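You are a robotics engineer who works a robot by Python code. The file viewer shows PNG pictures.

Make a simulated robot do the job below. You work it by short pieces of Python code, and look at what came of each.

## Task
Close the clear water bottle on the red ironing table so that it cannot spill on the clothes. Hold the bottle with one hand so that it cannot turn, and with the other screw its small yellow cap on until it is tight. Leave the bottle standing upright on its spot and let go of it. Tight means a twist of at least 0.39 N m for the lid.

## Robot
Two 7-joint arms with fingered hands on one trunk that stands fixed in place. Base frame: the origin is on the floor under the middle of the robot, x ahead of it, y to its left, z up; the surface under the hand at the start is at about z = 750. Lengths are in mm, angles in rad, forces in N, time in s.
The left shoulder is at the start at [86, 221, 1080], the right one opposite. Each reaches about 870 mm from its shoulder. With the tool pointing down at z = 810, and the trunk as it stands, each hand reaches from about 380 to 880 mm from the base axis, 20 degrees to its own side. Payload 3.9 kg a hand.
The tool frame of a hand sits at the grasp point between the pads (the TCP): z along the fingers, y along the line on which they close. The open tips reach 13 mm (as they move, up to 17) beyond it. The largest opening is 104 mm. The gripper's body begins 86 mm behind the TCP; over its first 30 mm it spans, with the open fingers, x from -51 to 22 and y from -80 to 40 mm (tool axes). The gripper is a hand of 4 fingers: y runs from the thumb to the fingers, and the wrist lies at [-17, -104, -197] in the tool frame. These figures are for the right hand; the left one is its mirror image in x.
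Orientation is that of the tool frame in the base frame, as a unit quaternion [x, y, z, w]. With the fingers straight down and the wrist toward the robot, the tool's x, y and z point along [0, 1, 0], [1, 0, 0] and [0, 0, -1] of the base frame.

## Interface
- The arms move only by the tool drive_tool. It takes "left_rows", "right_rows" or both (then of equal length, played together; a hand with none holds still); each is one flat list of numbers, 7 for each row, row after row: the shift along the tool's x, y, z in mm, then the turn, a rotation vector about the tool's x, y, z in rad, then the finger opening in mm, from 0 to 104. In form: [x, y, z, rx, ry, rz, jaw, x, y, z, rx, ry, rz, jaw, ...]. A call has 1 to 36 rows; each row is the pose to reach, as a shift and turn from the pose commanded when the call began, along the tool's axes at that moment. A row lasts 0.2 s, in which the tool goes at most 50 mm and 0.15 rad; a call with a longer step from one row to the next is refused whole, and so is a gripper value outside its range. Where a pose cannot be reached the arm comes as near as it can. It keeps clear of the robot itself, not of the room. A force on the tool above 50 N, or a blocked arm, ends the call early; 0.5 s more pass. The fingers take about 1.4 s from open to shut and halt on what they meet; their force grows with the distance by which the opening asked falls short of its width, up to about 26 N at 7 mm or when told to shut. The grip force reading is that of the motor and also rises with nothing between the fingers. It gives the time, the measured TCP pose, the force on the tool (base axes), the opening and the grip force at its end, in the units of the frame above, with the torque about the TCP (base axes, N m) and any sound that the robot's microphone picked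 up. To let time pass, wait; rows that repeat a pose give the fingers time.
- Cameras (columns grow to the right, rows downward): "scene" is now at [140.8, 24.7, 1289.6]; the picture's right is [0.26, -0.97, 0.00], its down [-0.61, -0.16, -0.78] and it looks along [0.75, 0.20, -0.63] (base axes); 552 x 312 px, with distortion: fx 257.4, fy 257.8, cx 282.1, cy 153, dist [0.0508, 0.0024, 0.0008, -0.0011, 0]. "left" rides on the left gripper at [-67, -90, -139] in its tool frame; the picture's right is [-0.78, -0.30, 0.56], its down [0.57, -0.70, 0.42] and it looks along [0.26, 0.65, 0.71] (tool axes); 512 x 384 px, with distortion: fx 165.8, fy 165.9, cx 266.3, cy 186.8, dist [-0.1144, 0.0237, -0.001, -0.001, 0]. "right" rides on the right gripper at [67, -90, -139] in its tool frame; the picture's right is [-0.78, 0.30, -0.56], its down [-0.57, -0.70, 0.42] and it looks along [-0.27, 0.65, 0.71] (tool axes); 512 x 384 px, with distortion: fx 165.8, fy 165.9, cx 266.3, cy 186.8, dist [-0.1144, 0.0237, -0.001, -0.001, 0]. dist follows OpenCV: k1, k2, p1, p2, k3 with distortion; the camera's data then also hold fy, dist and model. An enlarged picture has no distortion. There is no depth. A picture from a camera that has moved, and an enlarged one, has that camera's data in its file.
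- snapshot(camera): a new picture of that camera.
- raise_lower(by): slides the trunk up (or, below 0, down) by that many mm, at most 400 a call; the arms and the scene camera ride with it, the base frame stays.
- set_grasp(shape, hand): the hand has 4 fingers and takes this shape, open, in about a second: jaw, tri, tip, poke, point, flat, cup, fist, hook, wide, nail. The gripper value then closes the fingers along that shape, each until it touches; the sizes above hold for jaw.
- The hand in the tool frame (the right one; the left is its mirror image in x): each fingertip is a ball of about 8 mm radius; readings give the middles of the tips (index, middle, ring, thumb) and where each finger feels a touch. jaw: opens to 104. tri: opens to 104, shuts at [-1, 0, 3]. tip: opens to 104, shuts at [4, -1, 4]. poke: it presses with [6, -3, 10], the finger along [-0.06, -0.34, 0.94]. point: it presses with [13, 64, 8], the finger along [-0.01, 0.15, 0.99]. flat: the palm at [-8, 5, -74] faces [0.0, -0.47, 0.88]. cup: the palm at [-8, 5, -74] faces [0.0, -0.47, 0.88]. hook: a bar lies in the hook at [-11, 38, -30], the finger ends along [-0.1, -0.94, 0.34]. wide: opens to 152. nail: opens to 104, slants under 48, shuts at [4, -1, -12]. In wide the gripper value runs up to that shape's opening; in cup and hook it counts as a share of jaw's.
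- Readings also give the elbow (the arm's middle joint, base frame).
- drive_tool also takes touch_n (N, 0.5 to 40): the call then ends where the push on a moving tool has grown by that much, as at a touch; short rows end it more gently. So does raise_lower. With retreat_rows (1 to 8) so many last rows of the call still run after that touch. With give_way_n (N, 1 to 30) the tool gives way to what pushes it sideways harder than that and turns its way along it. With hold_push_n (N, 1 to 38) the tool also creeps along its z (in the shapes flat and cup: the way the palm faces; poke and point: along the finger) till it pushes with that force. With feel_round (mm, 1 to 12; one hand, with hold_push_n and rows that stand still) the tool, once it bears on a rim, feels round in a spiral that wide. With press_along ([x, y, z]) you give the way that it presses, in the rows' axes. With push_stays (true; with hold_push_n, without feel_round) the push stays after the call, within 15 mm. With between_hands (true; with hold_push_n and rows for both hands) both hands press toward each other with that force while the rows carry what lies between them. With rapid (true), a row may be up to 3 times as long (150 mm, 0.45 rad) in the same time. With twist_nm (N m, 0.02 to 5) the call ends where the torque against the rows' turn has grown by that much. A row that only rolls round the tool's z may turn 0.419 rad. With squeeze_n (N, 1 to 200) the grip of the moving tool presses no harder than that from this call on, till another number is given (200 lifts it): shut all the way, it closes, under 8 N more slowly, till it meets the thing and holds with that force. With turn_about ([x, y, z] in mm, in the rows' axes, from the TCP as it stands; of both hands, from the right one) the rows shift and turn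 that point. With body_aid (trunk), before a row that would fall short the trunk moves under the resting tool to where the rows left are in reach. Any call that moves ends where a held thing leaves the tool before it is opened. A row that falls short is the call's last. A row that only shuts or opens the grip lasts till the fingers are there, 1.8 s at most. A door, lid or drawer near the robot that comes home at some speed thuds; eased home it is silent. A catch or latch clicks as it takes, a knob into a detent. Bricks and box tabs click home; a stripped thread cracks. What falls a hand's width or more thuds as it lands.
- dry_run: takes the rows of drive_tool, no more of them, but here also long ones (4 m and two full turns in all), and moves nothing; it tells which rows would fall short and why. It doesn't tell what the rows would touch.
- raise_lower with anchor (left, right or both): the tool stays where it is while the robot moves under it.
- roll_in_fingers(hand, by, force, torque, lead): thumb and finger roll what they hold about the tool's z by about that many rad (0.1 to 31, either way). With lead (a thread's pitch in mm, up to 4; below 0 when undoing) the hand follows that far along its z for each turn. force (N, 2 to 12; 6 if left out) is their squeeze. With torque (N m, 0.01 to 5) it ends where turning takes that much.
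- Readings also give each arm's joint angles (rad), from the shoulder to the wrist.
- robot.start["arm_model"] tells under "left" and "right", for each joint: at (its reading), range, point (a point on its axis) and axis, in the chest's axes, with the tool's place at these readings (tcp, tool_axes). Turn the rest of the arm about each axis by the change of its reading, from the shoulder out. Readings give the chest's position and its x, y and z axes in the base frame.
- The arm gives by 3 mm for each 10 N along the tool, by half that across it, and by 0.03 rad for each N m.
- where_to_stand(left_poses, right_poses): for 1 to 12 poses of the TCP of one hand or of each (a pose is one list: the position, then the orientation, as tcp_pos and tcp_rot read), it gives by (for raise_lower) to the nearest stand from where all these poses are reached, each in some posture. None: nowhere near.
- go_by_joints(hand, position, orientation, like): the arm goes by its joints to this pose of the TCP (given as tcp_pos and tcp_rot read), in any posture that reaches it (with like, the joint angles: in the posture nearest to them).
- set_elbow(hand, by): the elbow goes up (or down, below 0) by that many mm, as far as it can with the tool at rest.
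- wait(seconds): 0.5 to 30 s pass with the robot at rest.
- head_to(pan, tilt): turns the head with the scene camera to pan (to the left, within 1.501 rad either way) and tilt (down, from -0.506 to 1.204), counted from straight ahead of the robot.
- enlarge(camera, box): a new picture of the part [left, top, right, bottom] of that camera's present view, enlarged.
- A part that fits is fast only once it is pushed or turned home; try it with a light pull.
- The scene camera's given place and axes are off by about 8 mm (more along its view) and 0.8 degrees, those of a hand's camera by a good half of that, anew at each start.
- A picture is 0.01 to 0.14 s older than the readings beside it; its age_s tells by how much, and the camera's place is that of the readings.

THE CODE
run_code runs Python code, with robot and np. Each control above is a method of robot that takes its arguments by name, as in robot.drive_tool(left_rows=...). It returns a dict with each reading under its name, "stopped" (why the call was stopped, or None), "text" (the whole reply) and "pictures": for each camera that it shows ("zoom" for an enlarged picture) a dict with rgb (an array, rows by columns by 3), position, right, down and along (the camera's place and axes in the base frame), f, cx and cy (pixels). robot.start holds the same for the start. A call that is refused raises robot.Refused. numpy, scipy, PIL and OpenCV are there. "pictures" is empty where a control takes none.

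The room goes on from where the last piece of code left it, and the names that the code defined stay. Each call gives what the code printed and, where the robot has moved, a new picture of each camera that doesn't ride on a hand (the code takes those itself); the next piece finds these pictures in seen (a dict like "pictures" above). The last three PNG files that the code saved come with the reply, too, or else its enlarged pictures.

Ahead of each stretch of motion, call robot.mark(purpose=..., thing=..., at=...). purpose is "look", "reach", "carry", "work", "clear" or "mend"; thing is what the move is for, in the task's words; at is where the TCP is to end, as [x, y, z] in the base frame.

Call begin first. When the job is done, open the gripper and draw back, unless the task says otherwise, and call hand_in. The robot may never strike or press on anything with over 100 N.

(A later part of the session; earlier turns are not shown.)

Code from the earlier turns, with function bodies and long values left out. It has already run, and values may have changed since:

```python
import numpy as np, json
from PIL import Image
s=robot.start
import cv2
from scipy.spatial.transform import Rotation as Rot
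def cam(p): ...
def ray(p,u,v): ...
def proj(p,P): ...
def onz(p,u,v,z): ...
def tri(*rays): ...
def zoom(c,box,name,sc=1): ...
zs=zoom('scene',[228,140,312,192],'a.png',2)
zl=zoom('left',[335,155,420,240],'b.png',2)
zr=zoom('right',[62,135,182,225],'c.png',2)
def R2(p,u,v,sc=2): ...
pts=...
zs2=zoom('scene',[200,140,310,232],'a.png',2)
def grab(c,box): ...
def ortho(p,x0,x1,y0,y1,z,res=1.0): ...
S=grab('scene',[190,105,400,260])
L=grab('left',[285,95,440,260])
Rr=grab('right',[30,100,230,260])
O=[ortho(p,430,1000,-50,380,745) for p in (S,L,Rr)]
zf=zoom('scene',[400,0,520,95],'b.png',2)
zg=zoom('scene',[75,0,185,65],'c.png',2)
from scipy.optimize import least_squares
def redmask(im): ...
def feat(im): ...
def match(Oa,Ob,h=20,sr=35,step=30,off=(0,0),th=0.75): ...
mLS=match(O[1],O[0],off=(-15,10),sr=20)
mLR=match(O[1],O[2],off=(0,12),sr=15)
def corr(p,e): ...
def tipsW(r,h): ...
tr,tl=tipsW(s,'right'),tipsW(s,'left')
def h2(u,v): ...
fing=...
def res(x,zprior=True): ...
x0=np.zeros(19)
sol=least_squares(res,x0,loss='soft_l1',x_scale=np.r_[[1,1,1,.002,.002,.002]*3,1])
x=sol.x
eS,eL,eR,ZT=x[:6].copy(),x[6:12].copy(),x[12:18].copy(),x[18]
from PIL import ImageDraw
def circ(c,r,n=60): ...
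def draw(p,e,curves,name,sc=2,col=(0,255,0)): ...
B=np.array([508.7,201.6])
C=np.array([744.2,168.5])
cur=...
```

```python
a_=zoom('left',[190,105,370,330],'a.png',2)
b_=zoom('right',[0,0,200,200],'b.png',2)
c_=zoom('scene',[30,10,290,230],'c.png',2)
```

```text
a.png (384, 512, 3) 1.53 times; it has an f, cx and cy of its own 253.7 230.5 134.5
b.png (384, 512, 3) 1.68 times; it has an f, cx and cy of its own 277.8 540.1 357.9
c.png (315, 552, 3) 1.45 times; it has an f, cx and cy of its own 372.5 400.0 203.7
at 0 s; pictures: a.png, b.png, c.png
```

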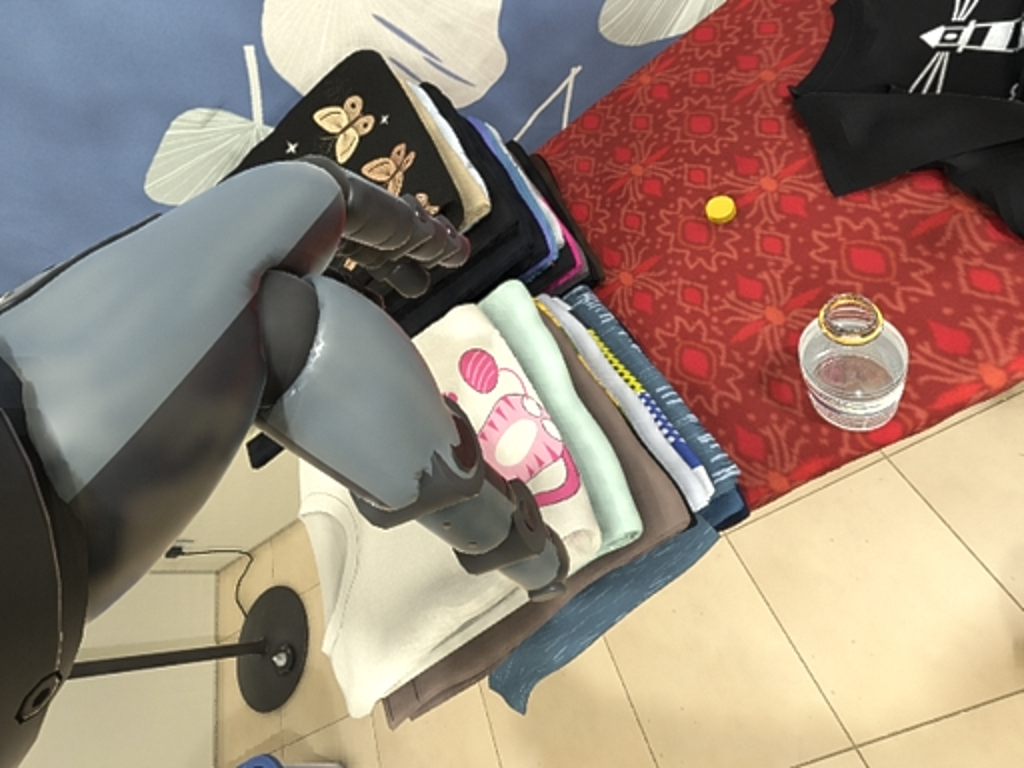

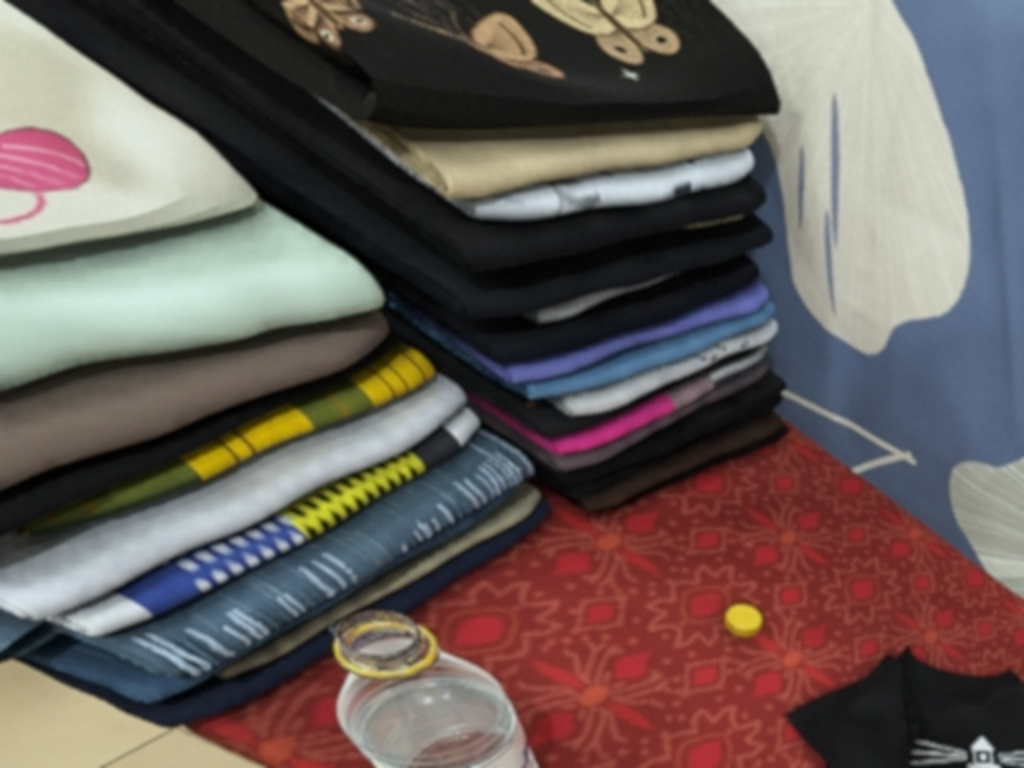

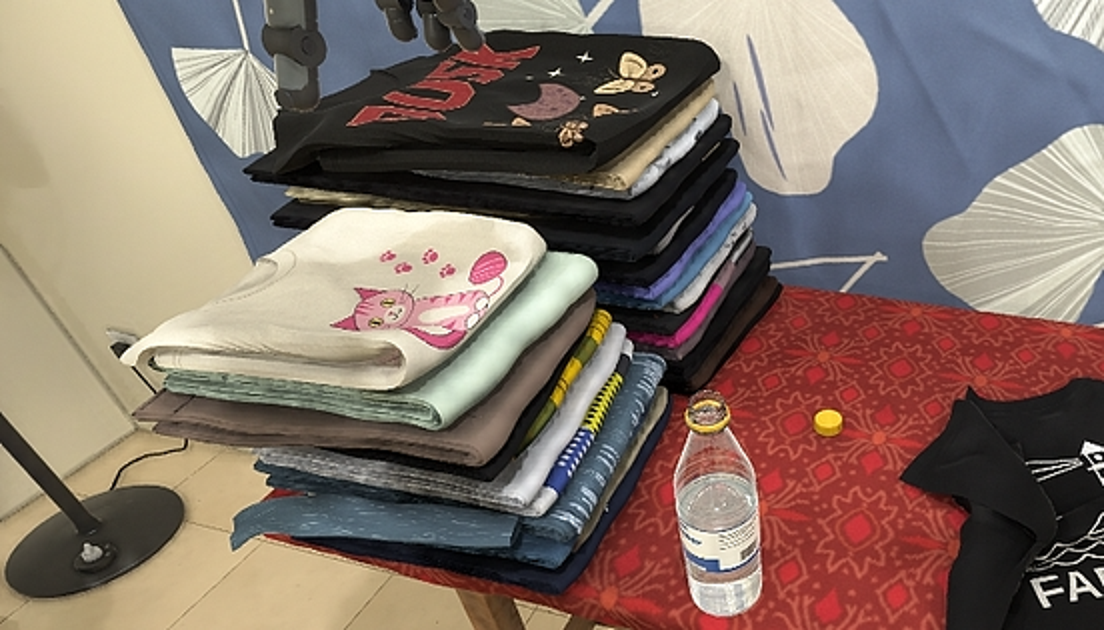

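```python
np.set_printoptions(precision=2,suppress=True)
sp={'yarn':[(478,370),(35,158),(487,267)],'mint far':[(515,282),(380,295),(596,266)],'white far':[(470,305),(255,200),(543,245)],
'mint near':[(640,532),None,(440,425)],'white near':[(597,550),None,(402,385)],'brown near':[(692,520),None,(480,462)],
'star':[(385,119),(630,74),None],'tan near':[(488,208),(452,190),(625,188)],'blk far':[(372,50),(778,105),(718,62)],'navy near':[(748,512),(172,722),(555,592)]}
for k,v in sp.items():
    print(k,*tri(*[R2(corr(p,e),*q) for p,e,q in zip((a_,b_,c_),(eL,eR,eS),v) if q]))
AM=s['arm_model']
def fk(h,q,chest=np.array([0.3,-0.6,1073.4])):
    m=AM[h]; R=np.eye(3); t=np.zeros(3); P=[]
    for i in range(7):
        p=np.array(m['point'][i]); a=np.array(m['axis'][i]); P.append(R@p+t+chest)
        Ri=Rot.from_rotvec(a/np.linalg.norm(a)*(q[i]-m['at'][i])).as_matrix()
        t=R@(p-Ri@p)+t; R=R@Ri
    T=np.array(m['tool_axes']).T
    return R@np.array(m['tcp'])+t+chest, R@T, np.array(P)
def ik(h,pos,Rm,q0,dz=0,w=0.02,qref=None):
    rg=np.array(AM[h]['range']); ch=np.array([0.3,-0.6,1073.4+dz]); qref=q0 if qref is None else qref
    def f(q):
        p,R,_=fk(h,q,ch); return np.r_[(p-pos)/100,Rot.from_matrix(R@Rm.T).as_rotvec()*2,w*(q-qref)]
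    so=least_squares(f,np.clip(q0,rg[:,0]+1e-3,rg[:,1]-1e-3),bounds=(rg[:,0],rg[:,1]))
    p,R,P=fk(h,so.x,ch); return so.x,np.linalg.norm(p-pos),np.linalg.norm(Rot.from_matrix(R@Rm.T).as_rotvec()),P
def down(psi):
    a=np.radians(psi); y=np.array([np.cos(a),np.sin(a),0]); z=np.array([0,0,-1.]); return np.stack([np.cross(y,z),y,z],1)
def sideR(phi):
    a=np.radians(phi); z=np.array([np.cos(a),np.sin(a),0]); xx=np.array([0,0,1.]); return np.stack([xx,np.cross(z,xx),z],1)
qL=np.array(s['left_joint angles']); qR=np.array(s['right_joint angles'])
for dz in (0,100,200):
    print('dz',dz)
    for psi in (0,-30,-60):
        q,e1,e2,P=ik('left',np.array([744,168,760.]),down(psi),qL,dz); print(' pick',psi,q,round(e1,1),round(e2,3),P[3],P[5])
    for seq in ((0,30,60,90,120),(-30,-60,-90,-120,-150,-180)):
        q=qL
        for psi in seq:
            q,e1,e2,P=ik('left',np.array([509,202,962.]),down(psi),q,dz); print(' screw',psi,q,round(e1,1),round(e2,3),P[3])
    for phi in (50,70,90):
        q,e1,e2,P=ik('right',np.array([509,202,840.]),sideR(phi),np.array([0.5,0.3,0,1.5,0,0,0]),dz); print(' hold',phi,q,round(e1,1),round(e2,3),P[3],P[5])
```

```text
yarn [610.89 440.33 983.61] [1.7, 1.7, 0.4]
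mint far [686.45 383.87 951.24] [1.3, 2.7, 1.9]
white far [675.88 427.43 973.3 ] [2.2, 3.0, 1.1]
mint near [457.8  388.6  943.82] [0.7, 0.7]
white near [455.81 408.98 976.88] [1.6, 1.6]
brown near [453.44 358.87 919.19] [1.8, 1.8]
star [ 909.11  410.25 1044.79] [0.4, 0.4]
tan near [ 722.1   359.89 1018.68] [1.0, 1.7, 0.7]
blk far [1053.07  391.31 1043.57] [4.7, 3.5, 1.2]
navy near [462.51 338.   762.94] [2.8, 1.7, 3.7]
dz 0
 pick 0 [ 0.85  0.53 -0.73  1.24  0.53 -1.11  0.7 ] 0.0 0.0 [315.87 316.35 931.05] [639.61 184.86 956.59]
 pick -30 [ 0.88  0.54 -0.61  1.15  0.93 -1.03 -0.04] 0.0 0.0 [320.69 318.83 940.38] [661.98 234.78 956.58]
 pick -60 [ 1.07  0.42 -0.47  0.72  1.25 -1.21 -0.88] 0.2 0.001 [354.4  274.24 980.81] [706.12 266.78 956.59]
 screw 0 [ 0.57  1.08 -0.31  2.4   0.91 -1.72  1.  ] 0.0 0.0 [219.11 458.21 979.57]
 screw 30 [ 0.79  1.07 -0.57  2.37  0.83 -2.01  1.56] 0.0 0.0 [ 257.95  442.3  1006.27]
 screw 60 [ 1.39  1.24 -1.15  2.28  1.26 -2.01  2.28] 0.0 0.0 [ 281.14  432.65 1131.58]
 screw 90 [ 1.76  1.15 -1.52  2.08  1.66 -2.01  2.79] 0.0 0.0 [ 299.54  390.91 1196.  ]
 screw 120 [ 2.31  0.86 -2.19  1.8   2.25 -1.71  3.  ] 0.0 0.0 [ 286.44  292.79 1300.17]
 screw -30 [ 0.47  1.04 -0.12  2.32  1.19 -1.55  0.41] 0.0 0.0 [203.9  459.03 962.94]
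 screw -60 [ 0.53  0.96 -0.05  2.15  1.5  -1.62 -0.16] 0.0 0.0 [222.03 444.23 954.18]
 screw -90 [ 0.67  0.88 -0.08  1.93  1.73 -1.83 -0.63] 0.0 0.0 [258.04 420.49 959.19]
 screw -120 [ 0.86  0.88 -0.24  1.72  1.94 -2.01 -1.06] 0.0 0.0 [290.14 407.53 992.94]
 screw -150 [ 1.23  1.06 -0.8   1.57  2.23 -2.01 -1.61] 0.0 0.0 [ 308.02  410.02 1088.79]
 screw -180 [ 1.68  1.06 -1.42  1.53  2.36 -2.01 -2.21] 0.0 0.0 [ 319.01  376.27 1175.95]
 hold 50 [-0.21 -0.31 -0.78  1.8   1.81  0.46 -0.66] 0.1 0.001 [  39.53 -115.56  805.31] [302.62 118.63 823.04]
 hold 70 [-0.27 -0.4  -0.74  1.63 -0.37 -0.11  1.47] 0.2 0.003 [ 29.61 -91.34 817.65] [344.01  52.32 823.17]
 hold 90 [-0.01 -0.19 -0.61  1.78  0.72 -0.47  0.74] 0.0 0.0 [  93.03 -153.41  792.35] [404.58   5.42 823.24]
dz 100
 pick 0 [ 0.8   0.41 -0.78  0.98  0.45 -0.88  0.7 ] 0.1 0.0 [ 307.95  285.63 1004.83] [639.6  184.87 956.61]
 pick -30 [ 0.86  0.41 -0.66  0.88  0.93 -0.82 -0.18] 0.1 0.0 [ 319.63  285.42 1020.56] [661.93 234.77 956.6 ]
 pick -60 [ 1.13  0.33 -0.72  0.37  1.54 -0.96 -1.12] 8.4 0.041 [ 359.79  239.14 1081.8 ] [689.76 263.46 959.06]
 screw 0 [ 0.35  1.03 -0.45  2.38  0.62 -1.53  0.98] 0.0 0.0 [ 178.04  457.38 1037.13]
 screw 30 [ 0.48  0.86 -0.6   2.32  0.4  -1.92  1.43] 0.0 0.0 [ 218.9   418.89 1013.8 ]
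 screw 60 [ 1.02  1.11 -1.1   2.26  0.91 -2.01  2.28] 0.0 0.0 [ 281.17  432.46 1141.78]
 screw 90 [ 1.4   1.07 -1.4   2.09  1.39 -2.01  2.85] 0.0 0.0 [ 316.33  398.97 1211.11]
 screw 120 [ 2.26  0.66 -2.38  1.8   2.29 -1.41  3.  ] 0.1 0.001 [ 314.84  244.31 1382.02]
 screw -30 [ 0.26  1.03 -0.25  2.32  0.97 -1.33  0.36] 0.0 0.0 [ 160.7   461.38 1032.68]
 screw -60 [ 0.34  0.98 -0.17  2.16  1.37 -1.4  -0.27] 0.0 0.0 [ 179.81  452.52 1030.4 ]
 screw -90 [ 0.5   0.91 -0.2   1.95  1.64 -1.63 -0.79] 0.0 0.0 [ 220.79  432.65 1033.97]
 screw -120 [ 0.68  0.82 -0.29  1.74  1.76 -1.92 -1.21] 0.0 0.0 [ 264.49  405.64 1045.61]
 screw -150 [ 0.94  0.91 -0.64  1.61  1.95 -2.01 -1.66] 0.0 0.0 [ 299.71  402.45 1105.36]
 screw -180 [ 1.28  0.97 -1.12  1.58  2.06 -2.01 -2.16] 0.0 0.0 [ 325.78  387.58 1178.89]
 hold 50 [-0.25 -0.4  -0.73  1.47  1.09  0.41  0.04] 0.0 0.0 [ 36.01 -91.89 916.52] [302.66 118.48 823.16]
 hold 70 [-0.19 -0.32 -0.66  1.52  0.63  0.01  0.58] 0.0 0.0 [  47.05 -115.58  904.63] [343.65  52.97 823.26]
 hold 90 [ 0.01 -0.19 -0.49  1.54  1.27 -0.44  0.15] 0.0 0.0 [  98.38 -155.27  892.35] [404.56   5.41 823.37]
dz 200
 pick 0 [ 0.97  0.19 -1.28  0.35  0.84 -0.44  0.73] 0.9 0.002 [ 327.19  207.41 1118.67] [638.51 184.98 956.83]
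 pick -30 [ 1.01  0.26 -1.12  0.37  1.53 -0.46 -0.46] 11.5 0.04 [ 338.41  225.06 1135.98] [644.23 231.24 960.  ]
 pick -60 [ 1.    0.28 -0.79  0.36  1.57 -0.73 -1.2 ] 32.9 0.138 [ 341.34  234.7  1141.85] [649.43 253.21 970.76]
 screw 0 [ 0.19  0.94 -0.58  2.26  0.36 -1.33  0.96] 0.0 0.0 [ 143.93  443.92 1099.24]
 screw 30 [ 0.27  0.74 -0.67  2.18  0.11 -1.72  1.37] 0.0 0.0 [ 170.15  397.87 1062.8 ]
 screw 60 [ 0.25  0.22 -0.5   1.93 -0.37 -2.01  1.41] 0.0 0.0 [ 170.56  267.2  1003.22]
 screw 90 [ 0.32 -0.3  -0.13  1.62 -0.95 -2.01  1.5 ] 0.0 0.0 [ 179.41  126.84 1019.82]
 screw 120 [ 0.43 -0.4   0.09  1.47 -1.05 -2.01  1.89] 23.9 0.151 [ 197.81  101.71 1038.9 ]
 screw -30 [ 0.14  0.97 -0.42  2.22  0.77 -1.12  0.31] 0.0 0.0 [ 132.31  452.71 1106.65]
 screw -60 [ 0.23  0.97 -0.34  2.08  1.26 -1.18 -0.38] 0.0 0.0 [ 155.65  451.66 1114.86]
 screw -90 [ 0.4   0.91 -0.36  1.88  1.55 -1.44 -0.94] 0.0 0.0 [ 199.4   433.97 1117.48]
 screw -120 [ 0.59  0.83 -0.46  1.67  1.67 -1.74 -1.38] 0.0 0.0 [ 246.86  407.81 1127.12]
 screw -150 [ 0.75  0.75 -0.59  1.53  1.67 -1.99 -1.79] 0.0 0.0 [ 284.39  379.46 1140.17]
 screw -180 [ 1.    0.82 -0.97  1.51  1.76 -2.01 -2.22] 0.0 0.0 [ 317.55  373.94 1194.74]
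 hold 50 [ 0.02 -0.4  -0.7   0.94  0.84  0.7   0.54] 0.1 0.0 [  97.56  -92.82 1015.33] [302.65 118.43 823.35]
 hold 70 [ 0.07 -0.21 -0.76  1.05  0.59  0.41  0.91] 0.0 0.0 [ 109.65 -141.64  997.27] [343.61  52.99 823.35]
 hold 90 [ 0.37  0.04 -1.09  0.97  0.55  0.46  1.41] 0.1 0.001 [ 188.42 -200.32 1007.06] [404.45   5.44 823.37]
at 0 s; pictures: none, as the robot has not moved
```

```python
def segpts(a,b,n=40): return a+np.linspace(0,1,n)[:,None]*(b-a)
def dbox(P,lo,hi): return np.linalg.norm(np.maximum(0,np.maximum(np.array(lo)-P,P-np.array(hi))),axis=1).min()
def dstack(P):
    return min(dbox(P,(450,400,750),(690,750,988)),dbox(P,(450,378,750),(700,750,958)),dbox(P,(448,355,750),(720,750,925)),dbox(P,(455,330,750),(730,750,840)),dbox(P,(715,350,750),(1060,750,1050)),dbox(P,(735,318,750),(1060,750,900)))
def dbottle(P):
    r=np.linalg.norm(P[:,:2]-B,axis=1)
    return min(np.hypot(np.maximum(0,r-16),np.maximum(0,P[:,2]-966)).min(),np.hypot(np.maximum(0,r-32),np.maximum(0,P[:,2]-900)).min())
def ik_el(h,pos,Rm,q0,ez,dz=0):
    rg=np.array(AM[h]['range']); ch=np.array([0.3,-0.6,1073.4+dz])
    def f(q):
        p,R,P=fk(h,q,ch); return np.r_[(p-pos)/10,Rot.from_matrix(R@Rm.T).as_rotvec()*20,(P[3,2]-ez)/300,0.002*(q-q0)]
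    so=least_squares(f,np.clip(q0,rg[:,0]+1e-3,rg[:,1]-1e-3),bounds=(rg[:,0],rg[:,1]))
    p,R,P=fk(h,so.x,ch); return so.x,np.linalg.norm(p-pos),P
for dz in (0,60):
  for psi in (-10,-25,-40):
    for ez in (1050,1100,1140,1180):
        q,e,P=ik_el('left',np.array([744,168,768.]),down(psi),qL,ez+dz*0.7,dz)
        F=segpts(P[3],P[5]); print(dz,psi,q,round(e,1),P[3].round(),'bottle %.0f stack %.0f'%(dbottle(F),dstack(F)))
def pose(r,h): return np.array(r[h+'_tcp_pos'],float),Rot.from_quat(r[h+'_tcp_rot']).as_matrix()
def rows(p0,R0,poses):
    out=[]
    for p,R,j in poses: out+=list(R0.T@(np.array(p)-p0))+list(Rot.from_matrix(R0.T@R).as_rotvec())+[j]
    return [float(v) for v in out]
pR,RR=pose(s,'right'); pL,RL=pose(s,'left')
d=robot.dry_run(right_rows=rows(pR,RR,[([509,110,860],sideR(90),104),([509,200,857],sideR(90),104)]),left_rows=rows(pL,RL,[([744,168,900],down(-25),50),([744,168,768],down(-25),50)]))
print(d)
```

```text
0 -10 [ 1.26  0.84 -1.48  1.32  1.06 -0.73  0.84] 0.0 [ 341.  360. 1050.] bottle 55 stack 95
0 -10 [ 1.49  0.84 -1.85  1.33  1.2  -0.55  0.98] 0.0 [ 351.  345. 1100.] bottle 62 stack 121
0 -10 [ 1.68  0.77 -2.18  1.34  1.33 -0.37  1.1 ] 0.0 [ 360.  316. 1140.] bottle 68 stack 149
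0 -10 [ 1.87  0.58 -2.57  1.33  1.52 -0.12  1.23] 0.0 [ 367.  260. 1175.] bottle 73 stack 157
0 -25 [ 1.26  0.84 -1.43  1.26  1.33 -0.66  0.36] 0.0 [ 341.  360. 1050.] bottle 71 stack 89
0 -25 [ 1.49  0.84 -1.81  1.26  1.57 -0.47  0.4 ] 0.0 [ 352.  344. 1100.] bottle 77 stack 116
0 -25 [ 1.68  0.75 -2.14  1.25  1.91 -0.31  0.32] 0.0 [ 362.  310. 1140.] bottle 80 stack 132
0 -25 [ 1.84  0.53 -2.47  1.08  2.86 -0.28 -0.32] 0.0 [ 371.  246. 1165.] bottle 79 stack 134
0 -40 [ 1.27  0.8  -1.36  1.12  1.69 -0.7  -0.2 ] 0.0 [ 347.  348. 1050.] bottle 84 stack 90
0 -40 [ 1.5   0.78 -1.78  1.09  2.1  -0.54 -0.32] 0.0 [ 359.  327. 1100.] bottle 89 stack 110
0 -40 [ 1.71  0.61 -2.24  0.93  2.86 -0.49 -0.72] 0.0 [ 372.  273. 1137.] bottle 88 stack 110
0 -40 [ 1.71  0.61 -2.24  0.94  2.86 -0.49 -0.72] 0.1 [ 372.  273. 1137.] bottle 88 stack 110
60 -10 [ 1.24  0.76 -1.61  1.2   1.03 -0.59  0.91] 0.0 [ 347.  342. 1092.] bottle 60 stack 120
60 -10 [ 1.48  0.72 -2.04  1.21  1.16 -0.38  1.12] 0.0 [ 363.  319. 1142.] bottle 69 stack 149
60 -10 [ 1.69  0.57 -2.51  1.2   1.16 -0.11  1.51] 0.0 [ 375.  270. 1182.] bottle 76 stack 157
60 -10 [ 1.7   0.55 -2.57  1.2   1.1  -0.07  1.61] 0.0 [ 376.  265. 1184.] bottle 76 stack 157
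60 -25 [ 1.24  0.76 -1.55  1.14  1.37 -0.52  0.36] 0.0 [ 348.  340. 1092.] bottle 74 stack 115
60 -25 [ 1.48  0.71 -1.98  1.14  1.68 -0.31  0.38] 0.0 [ 364.  315. 1142.] bottle 82 stack 132
60 -25 [ 1.69  0.47 -2.44  0.96  2.86 -0.24 -0.36] 0.0 [ 379.  242. 1176.] bottle 83 stack 134
60 -25 [ 1.69  0.47 -2.44  0.96  2.86 -0.24 -0.36] 0.1 [ 379.  242. 1176.] bottle 83 stack 134
60 -40 [ 1.26  0.7  -1.48  0.97  1.82 -0.59 -0.32] 0.0 [ 355.  324. 1092.] bottle 85 stack 110
60 -40 [ 1.52  0.59 -2.04  0.84  2.62 -0.47 -0.66] 0.0 [ 374.  279. 1142.] bottle 91 stack 110
60 -40 [ 1.56  0.53 -2.18  0.78  2.86 -0.48 -0.79] 0.1 [ 378.  263. 1147.] bottle 90 stack 110
60 -40 [ 1.56  0.53 -2.18  0.78  2.86 -0.48 -0.79] 0.1 [ 377.  263. 1147.] bottle 90 stack 110
{'stopped': None, 'text': 'every row is in reach\nleft fingertips at the last pose, as now bent (base frame): [[791.0, 131.0, 765.0], [802.0, 152.0, 764.0], [812.0, 173.0, 768.0], [689.0, 192.0, 767.0]]\nright fingertips at the last pose, as now bent (base frame): [[568.0, 203.0, 868.0], [569.0, 204.0, 845.0], [568.0, 200.0, 821.0], [449.0, 201.0, 856.0]]', 'every row is in reach': '', 'left fingertips at the last pose, as now bent (base frame)': [[791.0, 131.0, 765.0], [802.0, 152.0, 764.0], [812.0, 173.0, 768.0], [689.0, 192.0, 767.0]], 'right fingertips at the last pose, as now bent (base frame)': [[568.0, 203.0, 868.0], [569.0, 204.0, 845.0], [568.0, 200.0, 821.0], [449.0, 201.0, 856.0]], 'pictures': {}}
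at 0 s; pictures: scene
```

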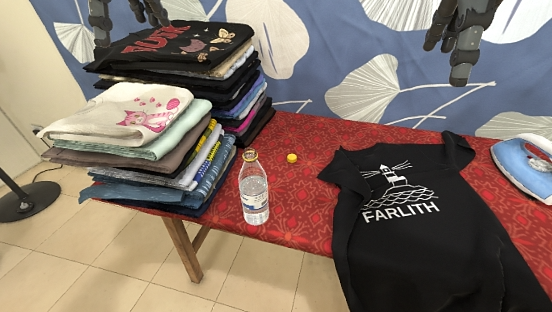

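```python
def ease(n,a=0.25):
    t=np.linspace(0,1,2001); v=np.minimum(1,np.minimum(t,1-t)/a+0.05); c=np.cumsum(v); c=(c-c[0])/(c[-1]-c[0])
    return np.interp(np.arange(1,n+1)/n,t,c)
def bez(ctrl,u):
    from math import comb
    c=np.array(ctrl,float); n=len(c)-1; t=np.linspace(0,1,400)[:,None]
    P=sum(comb(n,i)*t**i*(1-t)**(n-i)*c[i] for i in range(n+1))
    L_=np.r_[0,np.cumsum(np.linalg.norm(np.diff(P,axis=0),axis=1))]; L_=L_/max(L_[-1],1e-9)
    return np.stack([np.interp(u,L_,P[:,k]) for k in range(3)],1)
def path(ctrl,R0,R1,j0,j1,n):
    u=ease(n); P=bez(ctrl,u); rv=Rot.from_matrix(R0.T@R1).as_rotvec()
    return [(P[i],R0@Rot.from_rotvec(rv*u[i]).as_matrix(),j0+(j1-j0)*u[i]) for i in range(n)]
def show(r,hs=('left','right')):
    print('stopped:',r['stopped'],'t',r.get('time'))
    for k,v in r.items():
        if k in('text','pictures','stopped','time'): continue
        if k.startswith('left') and 'left' not in hs: continue
        if k.startswith('right') and 'right' not in hs: continue
        print(' ',k,v)
pl=path([pL,[620,250,1170],[744,168,1080],[744,168,860]],RL,down(-40),104,50,16)
pr=path([pR,[505,-70,950],[509,0,860],[509,115,857]],RR,sideR(90),104,104,16)
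rl,rr=rows(pL,RL,pl),rows(pR,RR,pr)
d=robot.dry_run(left_rows=rl,right_rows=rr); print(d['text'])
print(np.array([p[0] for p in pl]).round()); print(np.array([p[0] for p in pr]).round())
if d['text'].startswith('every row'):
    robot.mark(purpose='reach',thing='small yellow cap (left hand) and water bottle (right hand)',at=[744,168,860])
    r=robot.set_grasp(shape='tri',hand='left'); show(r,('left',))
    r=robot.drive_tool(left_rows=rl,right_rows=rr); show(r)
    cmd={'left':(pl[-1][0],pl[-1][1]),'right':(pr[-1][0],pr[-1][1])}
    r1=r
    l1=robot.snapshot(camera='left')['pictures']['left']; rr1=robot.snapshot(camera='right')['pictures']['right']
    Image.fromarray(l1['rgb']).resize((1024,768),Image.BICUBIC).save('a.png'); Image.fromarray(rr1['rgb']).resize((1024,768),Image.BICUBIC).save('b.png')
```

```text
every row is in reach
left fingertips at the last pose, as now bent (base frame): [[781.0, 120.0, 857.0], [796.0, 137.0, 856.0], [812.0, 155.0, 860.0], [697.0, 206.0, 859.0]]
right fingertips at the last pose, as now bent (base frame): [[568.0, 118.0, 868.0], [569.0, 119.0, 845.0], [568.0, 115.0, 821.0], [449.0, 116.0, 856.0]]
[[ 494.  356. 1185.]
 [ 507.  345. 1182.]
 [ 529.  327. 1178.]
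 [ 558.  304. 1170.]
 [ 588.  280. 1157.]
 [ 618.  258. 1140.]
 [ 646.  237. 1118.]
 [ 672.  218. 1092.]
 [ 694.  202. 1061.]
 [ 713.  189. 1027.]
 [ 727.  180.  989.]
 [ 736.  173.  950.]
 [ 741.  170.  912.]
 [ 743.  168.  885.]
 [ 744.  168.  867.]
 [ 744.  168.  860.]]
[[ 503.  -82. 1169.]
 [ 503.  -81. 1155.]
 [ 503.  -79. 1132.]
 [ 504.  -75. 1102.]
 [ 504.  -70. 1069.]
 [ 505.  -63. 1036.]
 [ 505.  -54. 1003.]
 [ 506.  -43.  972.]
 [ 507.  -28.  942.]
 [ 507.   -9.  914.]
 [ 508.   15.  891.]
 [ 508.   44.  873.]
 [ 509.   73.  863.]
 [ 509.   95.  858.]
 [ 509.  109.  857.]
 [ 509.  115.  857.]]
stopped: None t 0.9
  left_tcp_pos [488.3, 360.6, 1185.2]
  left_tcp_rot [0.707, 0.707, 0.0, 0.0]
  left_contact_force [-0.2, 0.3, 0.7]
  left_torque [0.0, 0.03, 0.01]
  left_opening 103.6
  left_grip_force 0.1
  left_shape tri
  left_fingertips [[-12.2, 59.1, 2.5], [11.5, 59.6, 4.6], [30.4, -8.2, -48.5], [0.2, -60.2, 1.4]]
  left_joint angles [0.897, 1.312, 0.126, 1.957, 1.401, -2.009, 0.602]
  left_elbow [222.3, 481.3, 1084.1]
  trunk travel left (down, up) [-525.0, 415.0]
  chest position [0.3, -0.6, 1073.4]
  chest axes [[1.0, 0.0001, -0.0001], [-0.0001, 1.0, -0.0001], [0.0001, 0.0001, 1.0]]
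  head pan, tilt [0.265, 0.679]
stopped: None t 4.6
  left_tcp_pos [743.6, 167.9, 860.8]
  left_tcp_rot [0.905, 0.424, 0.001, -0.001]
  left_contact_force [-1.5, -0.7, 0.7]
  left_torque [0.0, 0.01, 0.02]
  left_opening 49.4
  left_grip_force 0.1
  left_shape tri
  left_fingertips [[-10.2, 32.9, 3.7], [11.2, 32.1, 4.0], [29.5, -6.6, -53.8], [-0.2, -33.2, 3.3]]
  left_joint angles [1.07, 0.71, -0.719, 1.21, 1.248, -1.134, -0.162]
  left_elbow [339.0, 347.4, 1003.6]
  right_tcp_pos [507.6, 114.7, 858.0]
  right_tcp_rot [-0.5, -0.501, -0.499, 0.501]
  right_contact_force [-0.3, 0.2, 0.3]
  right_torque [0.0, 0.0, -0.02]
  right_opening 103.5
  right_grip_force 0.1
  right_shape jaw
  right_fingertips [[12.3, 59.2, 3.0], [-10.7, 60.0, 3.3], [-35.1, 60.1, 0.6], [0.3, -60.7, 0.7]]
  right_joint angles [0.166, 0.391, -0.801, 1.946, 0.393, -0.185, 1.574]
  right_elbow [139.4, -311.1, 806.6]
  left joints allow a turn about the tool's z of [0.524, -2.094]
  right joints allow a turn about the tool's z of [2.443, -6.283]
  trunk travel left (down, up) [-525.0, 415.0]
  chest position [0.9, 0.5, 1073.6]
  chest axes [[1.0, 0.0001, -0.0002], [-0.0001, 1.0, 0.0], [0.0002, 0.0, 1.0]]
  head pan, tilt [0.265, 0.679]
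at 5 s; pictures: scene, a.png, b.png
```

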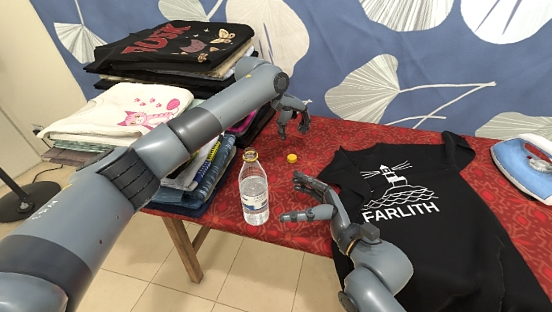

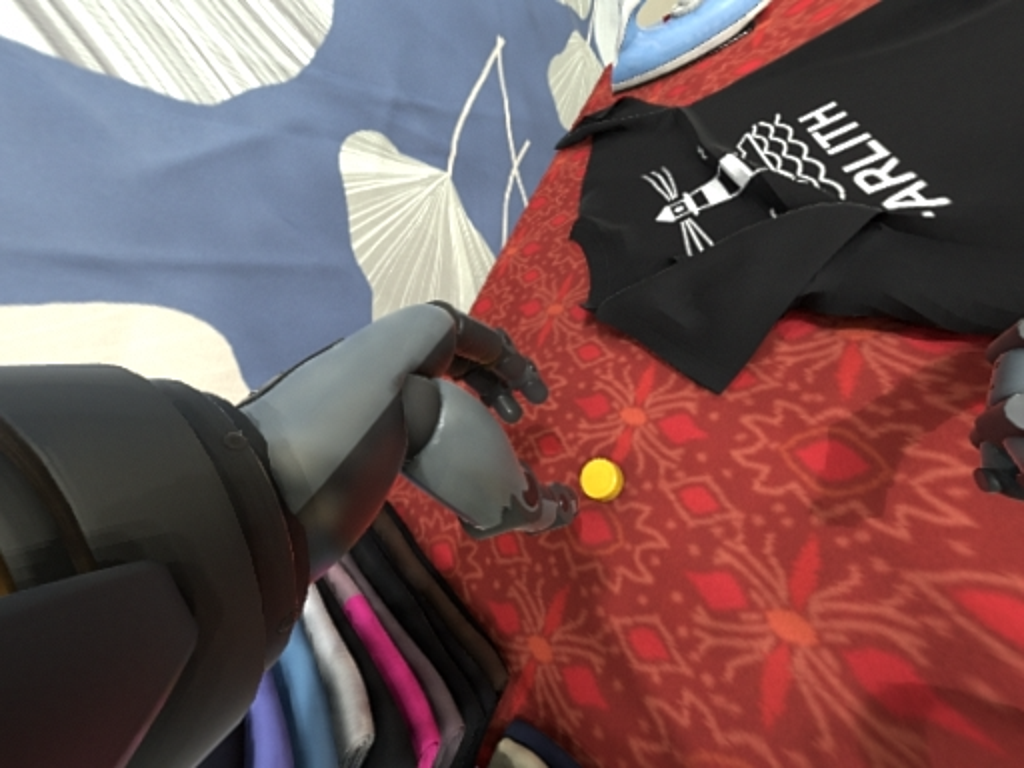

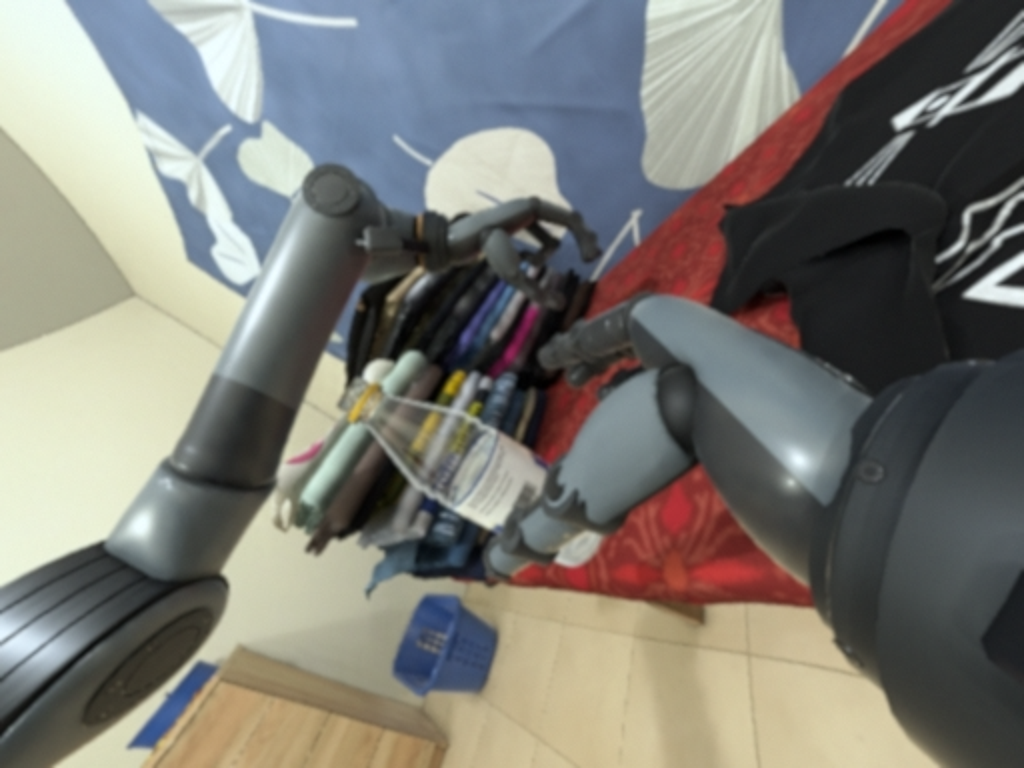

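```python
L1=grab('left',[255,150,450,350])
zc1=zoom('left',[275,215,335,265],'a.png',2)
zb1=zoom('right',[160,170,300,290],'b.png',2)
zn1=zoom('right',[160,178,210,222],'c.png',2)
```

```text
a.png (384, 512, 3) 7.14 times; it has an f, cx and cy of its own 1183.3 -32.8 -202.2
b.png (384, 512, 3) 2.94 times; it has an f, cx and cy of its own 486.8 374.5 51.3
c.png (384, 512, 3) 8.29 times; it has an f, cx and cy of its own 1373.7 955.9 75.9
at 5 s; pictures: a.png, b.png, c.png
```

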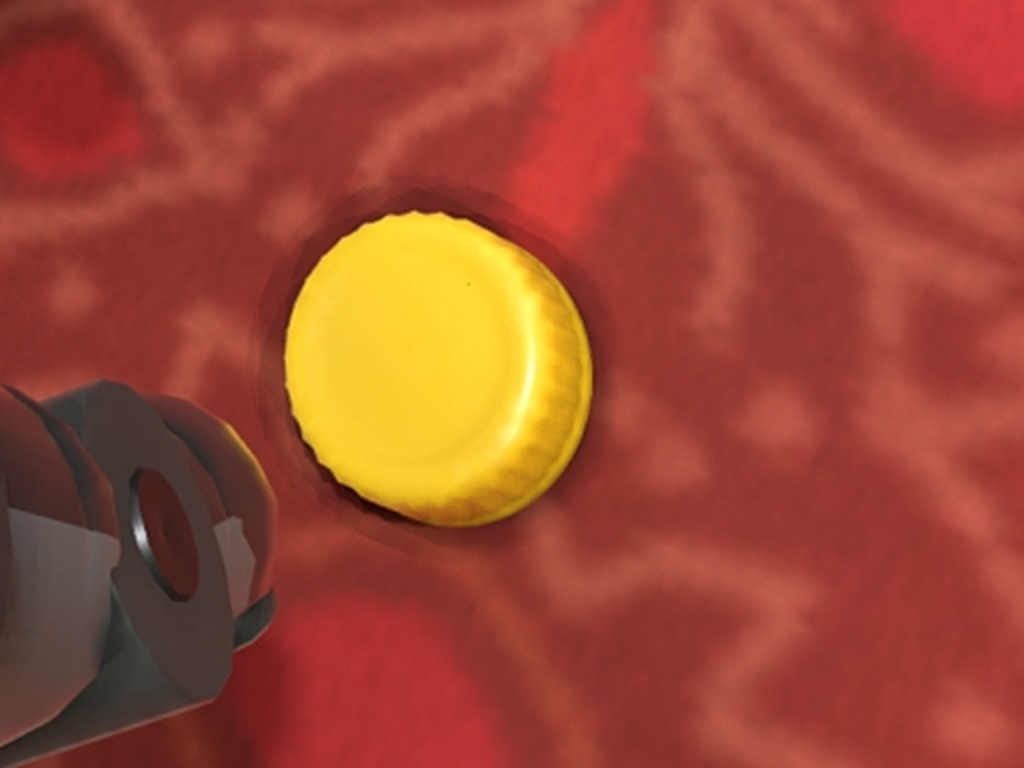

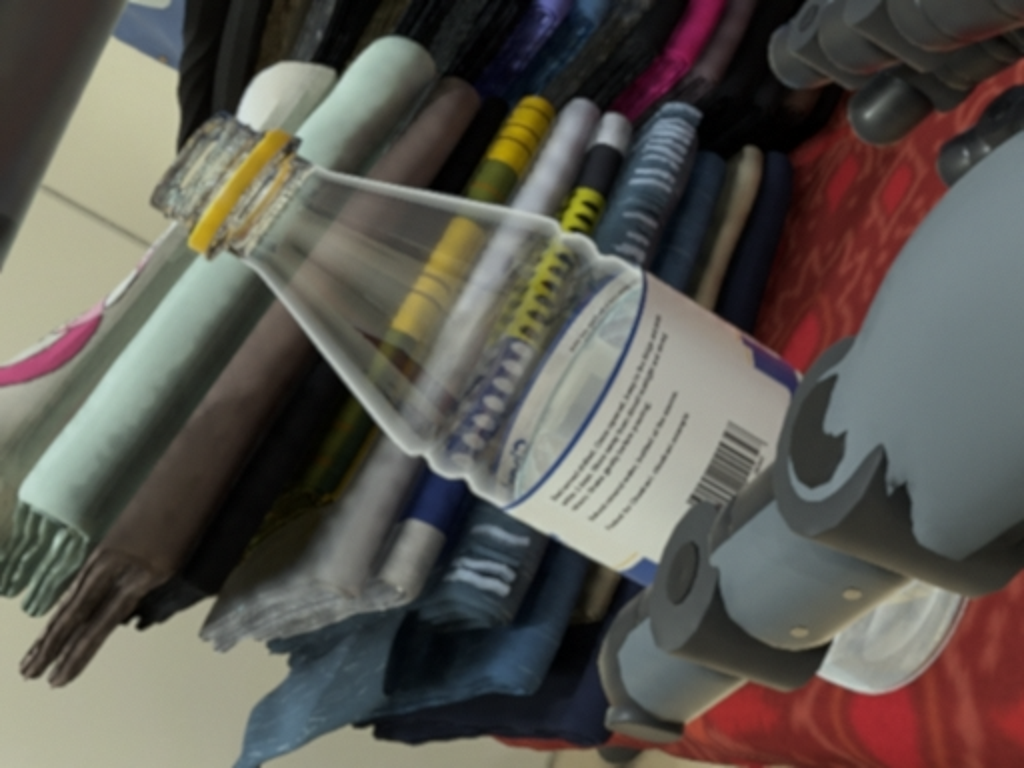

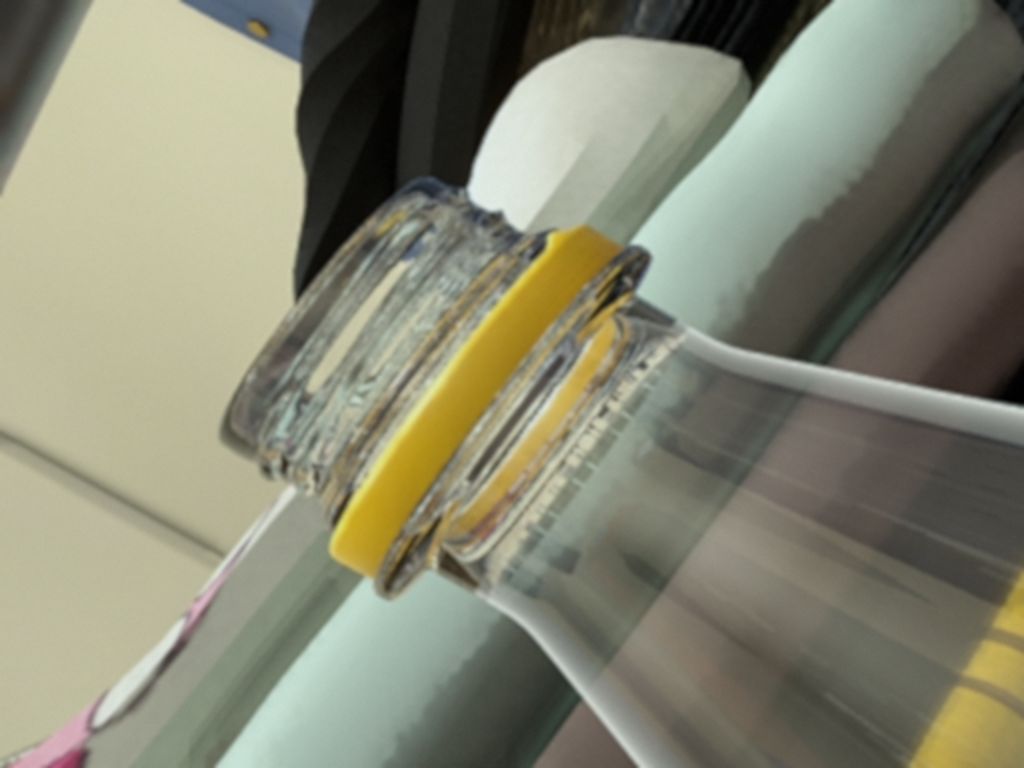

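```python
OL1=ortho(L1,430,1000,-50,380,ZT); OL0=ortho(L,430,1000,-50,380,ZT)
mLL=match(OL0,OL1,sr=15,step=22,th=0.7); print(len(mLL))
obs={'cap':[(zs,0,(817,196)),(zl,1,(216,119)),(zr,2,(930,232)),(zc1,1,(410,353))],
'mouth':[(zs,0,(305,130)),(zl,1,(560,399)),(zr,2,(177,267)),(zn1,2,(326,306))],
'ring':[(zs,0,(311,190)),(zl,1,(561,423)),(zr,2,(196,298)),(zn1,2,(478,401))]}
def res2(x):
    E=[x[:6],x[6:12],x[12:18]]; zt=x[18]; r=[]
    cS,cL,cR,cL1=corr(S,E[0]),corr(L,E[1]),corr(Rr,E[2]),corr(L1,E[1])
    cL1['position']=cL1['position']+x[19:22]
    for m,cb in((mLS,cS),(mLR,cR),(mLL,cL1)):
        for a,b,_ in m.values(): r+=list((onz(cL,*a,zt)-onz(cb,*b,zt))[:2]/0.7)
    for k,v in obs.items():
        rs=[R2(corr(p,E[i]),*q) for p,i,q in v]
        if k=='cap': rs[-1]=(rs[-1][0]+x[19:22],rs[-1][1])
        P,_=tri(*rs)
        for o,d in rs: r+=list((np.eye(3)-np.outer(d,d))@(P-o)/0.6)
    for p,P,uv in fing:
        o,d=ray(corr(p,E[0]),*uv); r+=list((np.eye(3)-np.outer(d,d))@(P-o)/2.0)
    r+=list(E[0][:3]/[5,5,8])+list(E[0][3:]/0.009)+list(E[1][:3]/[3,3,4])+list(E[1][3:]/0.006)+list(E[2][:3]/[3,3,4])+list(E[2][3:]/0.006)
    r.append((zt-750)/15); r+=list(x[19:22]/0.7)
    return np.array(r)
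sol=least_squares(res2,np.r_[x[:19],0,0,0],loss='soft_l1',x_scale=np.r_[[1,1,1,.002,.002,.002]*3,1,1,1,1])
x=sol.x; np.set_printoptions(precision=3,suppress=True)
print(x[:6],x[6:12],x[12:18],x[18:],np.sqrt(np.mean(sol.fun**2)))
print('sd',np.sqrt(np.diag(np.linalg.inv(sol.jac.T@sol.jac))))
E=[x[:6].copy(),x[6:12].copy(),x[12:18].copy()]; eS,eL,eR=E; ZT=x[18]
PP={}
for k,v in obs.items():
    PP[k],er=tri(*[R2(corr(p,E[i]),*q) for p,i,q in v]); print(k,PP[k],er)
B=(PP['mouth'][:2]+PP['ring'][:2])/2; C=PP['cap'][:2]
draw(zc1,eL,[circ([*C,ZT+13],13.5),circ([*C,ZT+11.5],15),circ([*C,ZT+0.5],15.3)],'a.png',col=(0,0,255))
draw(zb1,eR,[circ([*B,ZT+h],31.5) for h in (8,65,110,135)]+[circ(PP['mouth'],12.6)],'b.png')
```

```text
80
[-5.055  2.178 -4.621 -0.003 -0.008  0.001] [-2.728 -3.108 -5.337  0.002  0.002  0.004] [-3.108 -1.641 -2.966  0.001 -0.008  0.017] [751.631   0.319  -0.354  -0.191] 0.32362849144931743
sd [1.587 0.934 1.062 0.001 0.003 0.002 1.188 0.845 1.097 0.002 0.001 0.002
 1.147 1.076 1.225 0.002 0.002 0.002 1.22  0.695 0.671 0.673]
cap [747.786 169.298 765.543] [0.8, 0.8, 0.3, 0.7]
mouth [511.383 203.109 963.332] [0.4, 0.4, 0.3, 0.4]
ring [511.009 203.323 950.04 ] [0.8, 0.9, 0.2, 0.4]
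at 5 s; pictures: a.png, b.png
```

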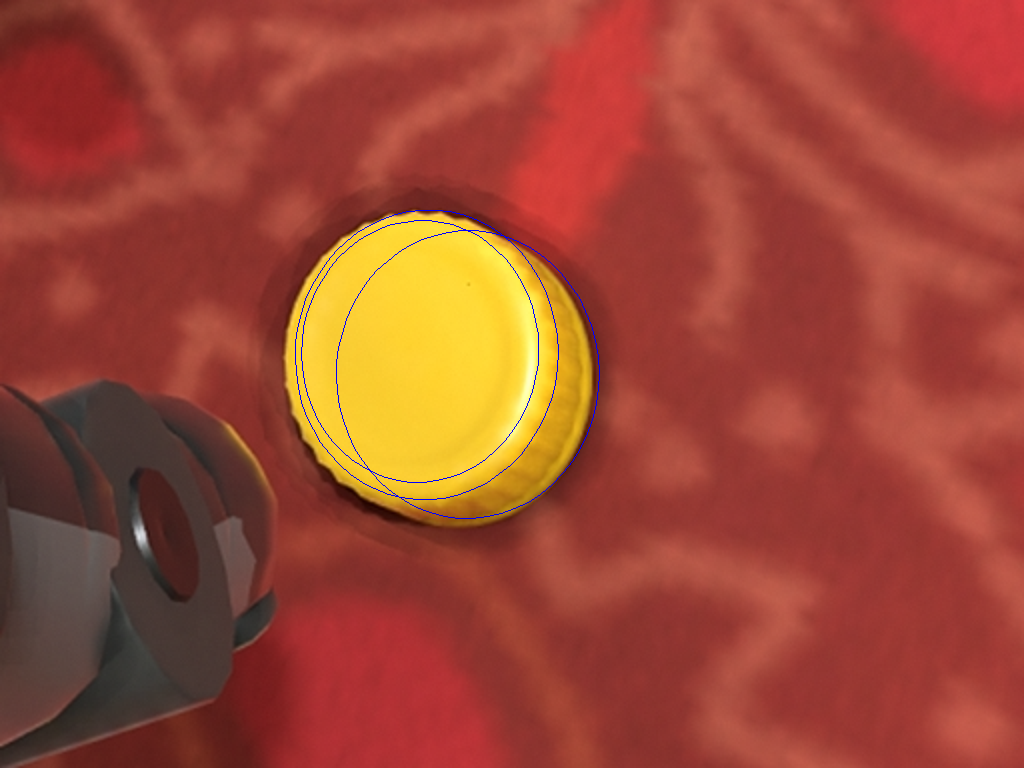

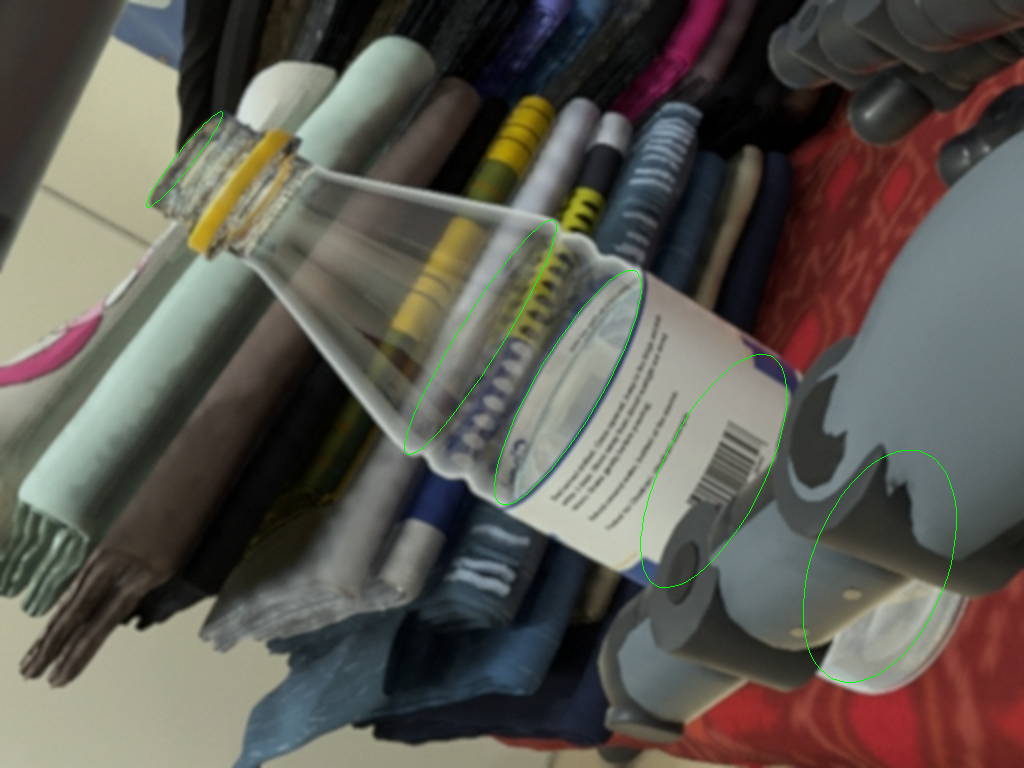

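```python
np.set_printoptions(precision=2,suppress=True)
o,d=R2(corr(zc1,eL),410,353); C=(o+d*(ZT+13.5-o[2])/d[2])[:2]; print('cap',C)
robot.mark(purpose='reach',thing='small yellow cap (left hand) and water bottle (right hand)',at=[float(C[0]),float(C[1]),778])
r=robot.set_elbow(hand='left',by=100); show(r,('left',))
pL,RL=pose(r,'left'); pR,RR=pose(r,'right')
Rg=down(-40); tgt=np.r_[C,778]-Rg@np.array([0.3,0.3,0])
q,e,P=ik_el('left',tgt,Rg,np.array(r['left_joint angles']),r['left_elbow'][2]-50); F=segpts(P[3],P[5]); print('expected clearance',dbottle(F),dstack(F))
if r['left_elbow'][2]>1070:
    pl=path([pL,[tgt[0],tgt[1],830],tgt],RL,Rg,50,48,7)
    pr=path([pR,[B[0],150,852],[B[0],B[1],850]],RR,sideR(90),104,90,7)
    r=robot.drive_tool(left_rows=rows(pL,RL,pl),right_rows=rows(pR,RR,pr)); show(r); r2=r
    q=np.array(r['left_joint angles']); P=fk('left',q,np.array(r['chest position']))[2]; F=segpts(P[3],P[5]); print('clearance',dbottle(F),dstack(F))
    zc2=zoom('left',[235,190,335,290],'a.png',2)
    rr1=robot.snapshot(camera='right')['pictures']['right']; Image.fromarray(rr1['rgb']).resize((1024,768),Image.BICUBIC).save('b.png')
    zs4=zoom('scene',[200,110,340,235],'c.png',2)
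```

```text
cap [748.07 170.04]
stopped: None t 6.1
  left_tcp_pos [742.0, 167.6, 860.3]
  left_tcp_rot [0.907, 0.422, 0.001, 0.0]
  left_contact_force [0.5, 0.9, -1.2]
  left_torque [0.03, -0.01, 0.04]
  left_opening 49.3
  left_grip_force 0.1
  left_shape tri
  left_fingertips [[-10.2, 32.9, 3.7], [11.2, 32.1, 4.0], [30.1, -7.2, -53.0], [-0.2, -33.2, 3.3]]
  left_joint angles [1.464, 0.911, -1.454, 1.223, 1.812, -0.78, -0.157]
  left_elbow [343.0, 360.9, 1108.7]
  trunk travel left (down, up) [-525.0, 415.0]
  chest position [0.5, -0.8, 1070.1]
  chest axes [[1.0, 0.0, -0.0004], [0.0, 1.0, -0.0001], [0.0004, 0.0001, 1.0]]
  head pan, tilt [0.265, 0.679]
expected clearance 87.157833673998 94.29712068968091
stopped: None t 8.0
  left_tcp_pos [748.0, 169.1, 776.0]
  left_tcp_rot [0.906, 0.424, 0.0, 0.0]
  left_contact_force [-0.2, 0.4, 0.9]
  left_torque [0.03, -0.02, -0.01]
  left_opening 48.3
  left_grip_force 0.2
  left_shape tri
  left_fingertips [[-9.8, 31.8, 3.4], [11.2, 32.1, 4.0], [30.1, -7.2, -53.0], [-0.2, -33.2, 3.3]]
  left_joint angles [1.34, 0.801, -1.459, 1.098, 1.784, -0.679, -0.223]
  left_elbow [352.0, 342.7, 1069.2]
  right_tcp_pos [512.2, 203.5, 848.4]
  right_tcp_rot [0.501, 0.499, 0.5, -0.5]
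  right_contact_force [0.2, 0.1, -0.2]
  right_torque [-0.02, 0.0, -0.04]
  right_opening 90.7
  right_grip_force 0.0
  right_shape jaw
  right_fingertips [[11.1, 49.1, 5.3], [-11.9, 51.1, 4.4], [-33.7, 53.3, 1.1], [0.2, -48.3, 3.9]]
  right_joint angles [0.182, 0.068, -0.82, 1.728, 0.267, -0.222, 1.487]
  right_elbow [141.5, -220.0, 792.4]
  left joints allow a turn about the tool's z of [0.349, -0.175]
  right joints allow a turn about the tool's z of [0.873, -6.283]
  trunk travel left (down, up) [-525.0, 415.0]
  chest position [0.2, 1.1, 1072.4]
  chest axes [[1.0, 0.0, -0.0002], [0.0, 1.0, 0.0], [0.0002, 0.0, 1.0]]
  head pan, tilt [0.265, 0.679]
clearance 88.47425801695688 97.1528953253877
a.png (384, 512, 3) 3.58 times; it has an f, cx and cy of its own 593.4 182.9 -11.6
c.png (315, 552, 3) 2.53 times; it has an f, cx and cy of its own 651.1 306.0 108.5
at 8 s; pictures: scene, a.png, b.png, c.png
```

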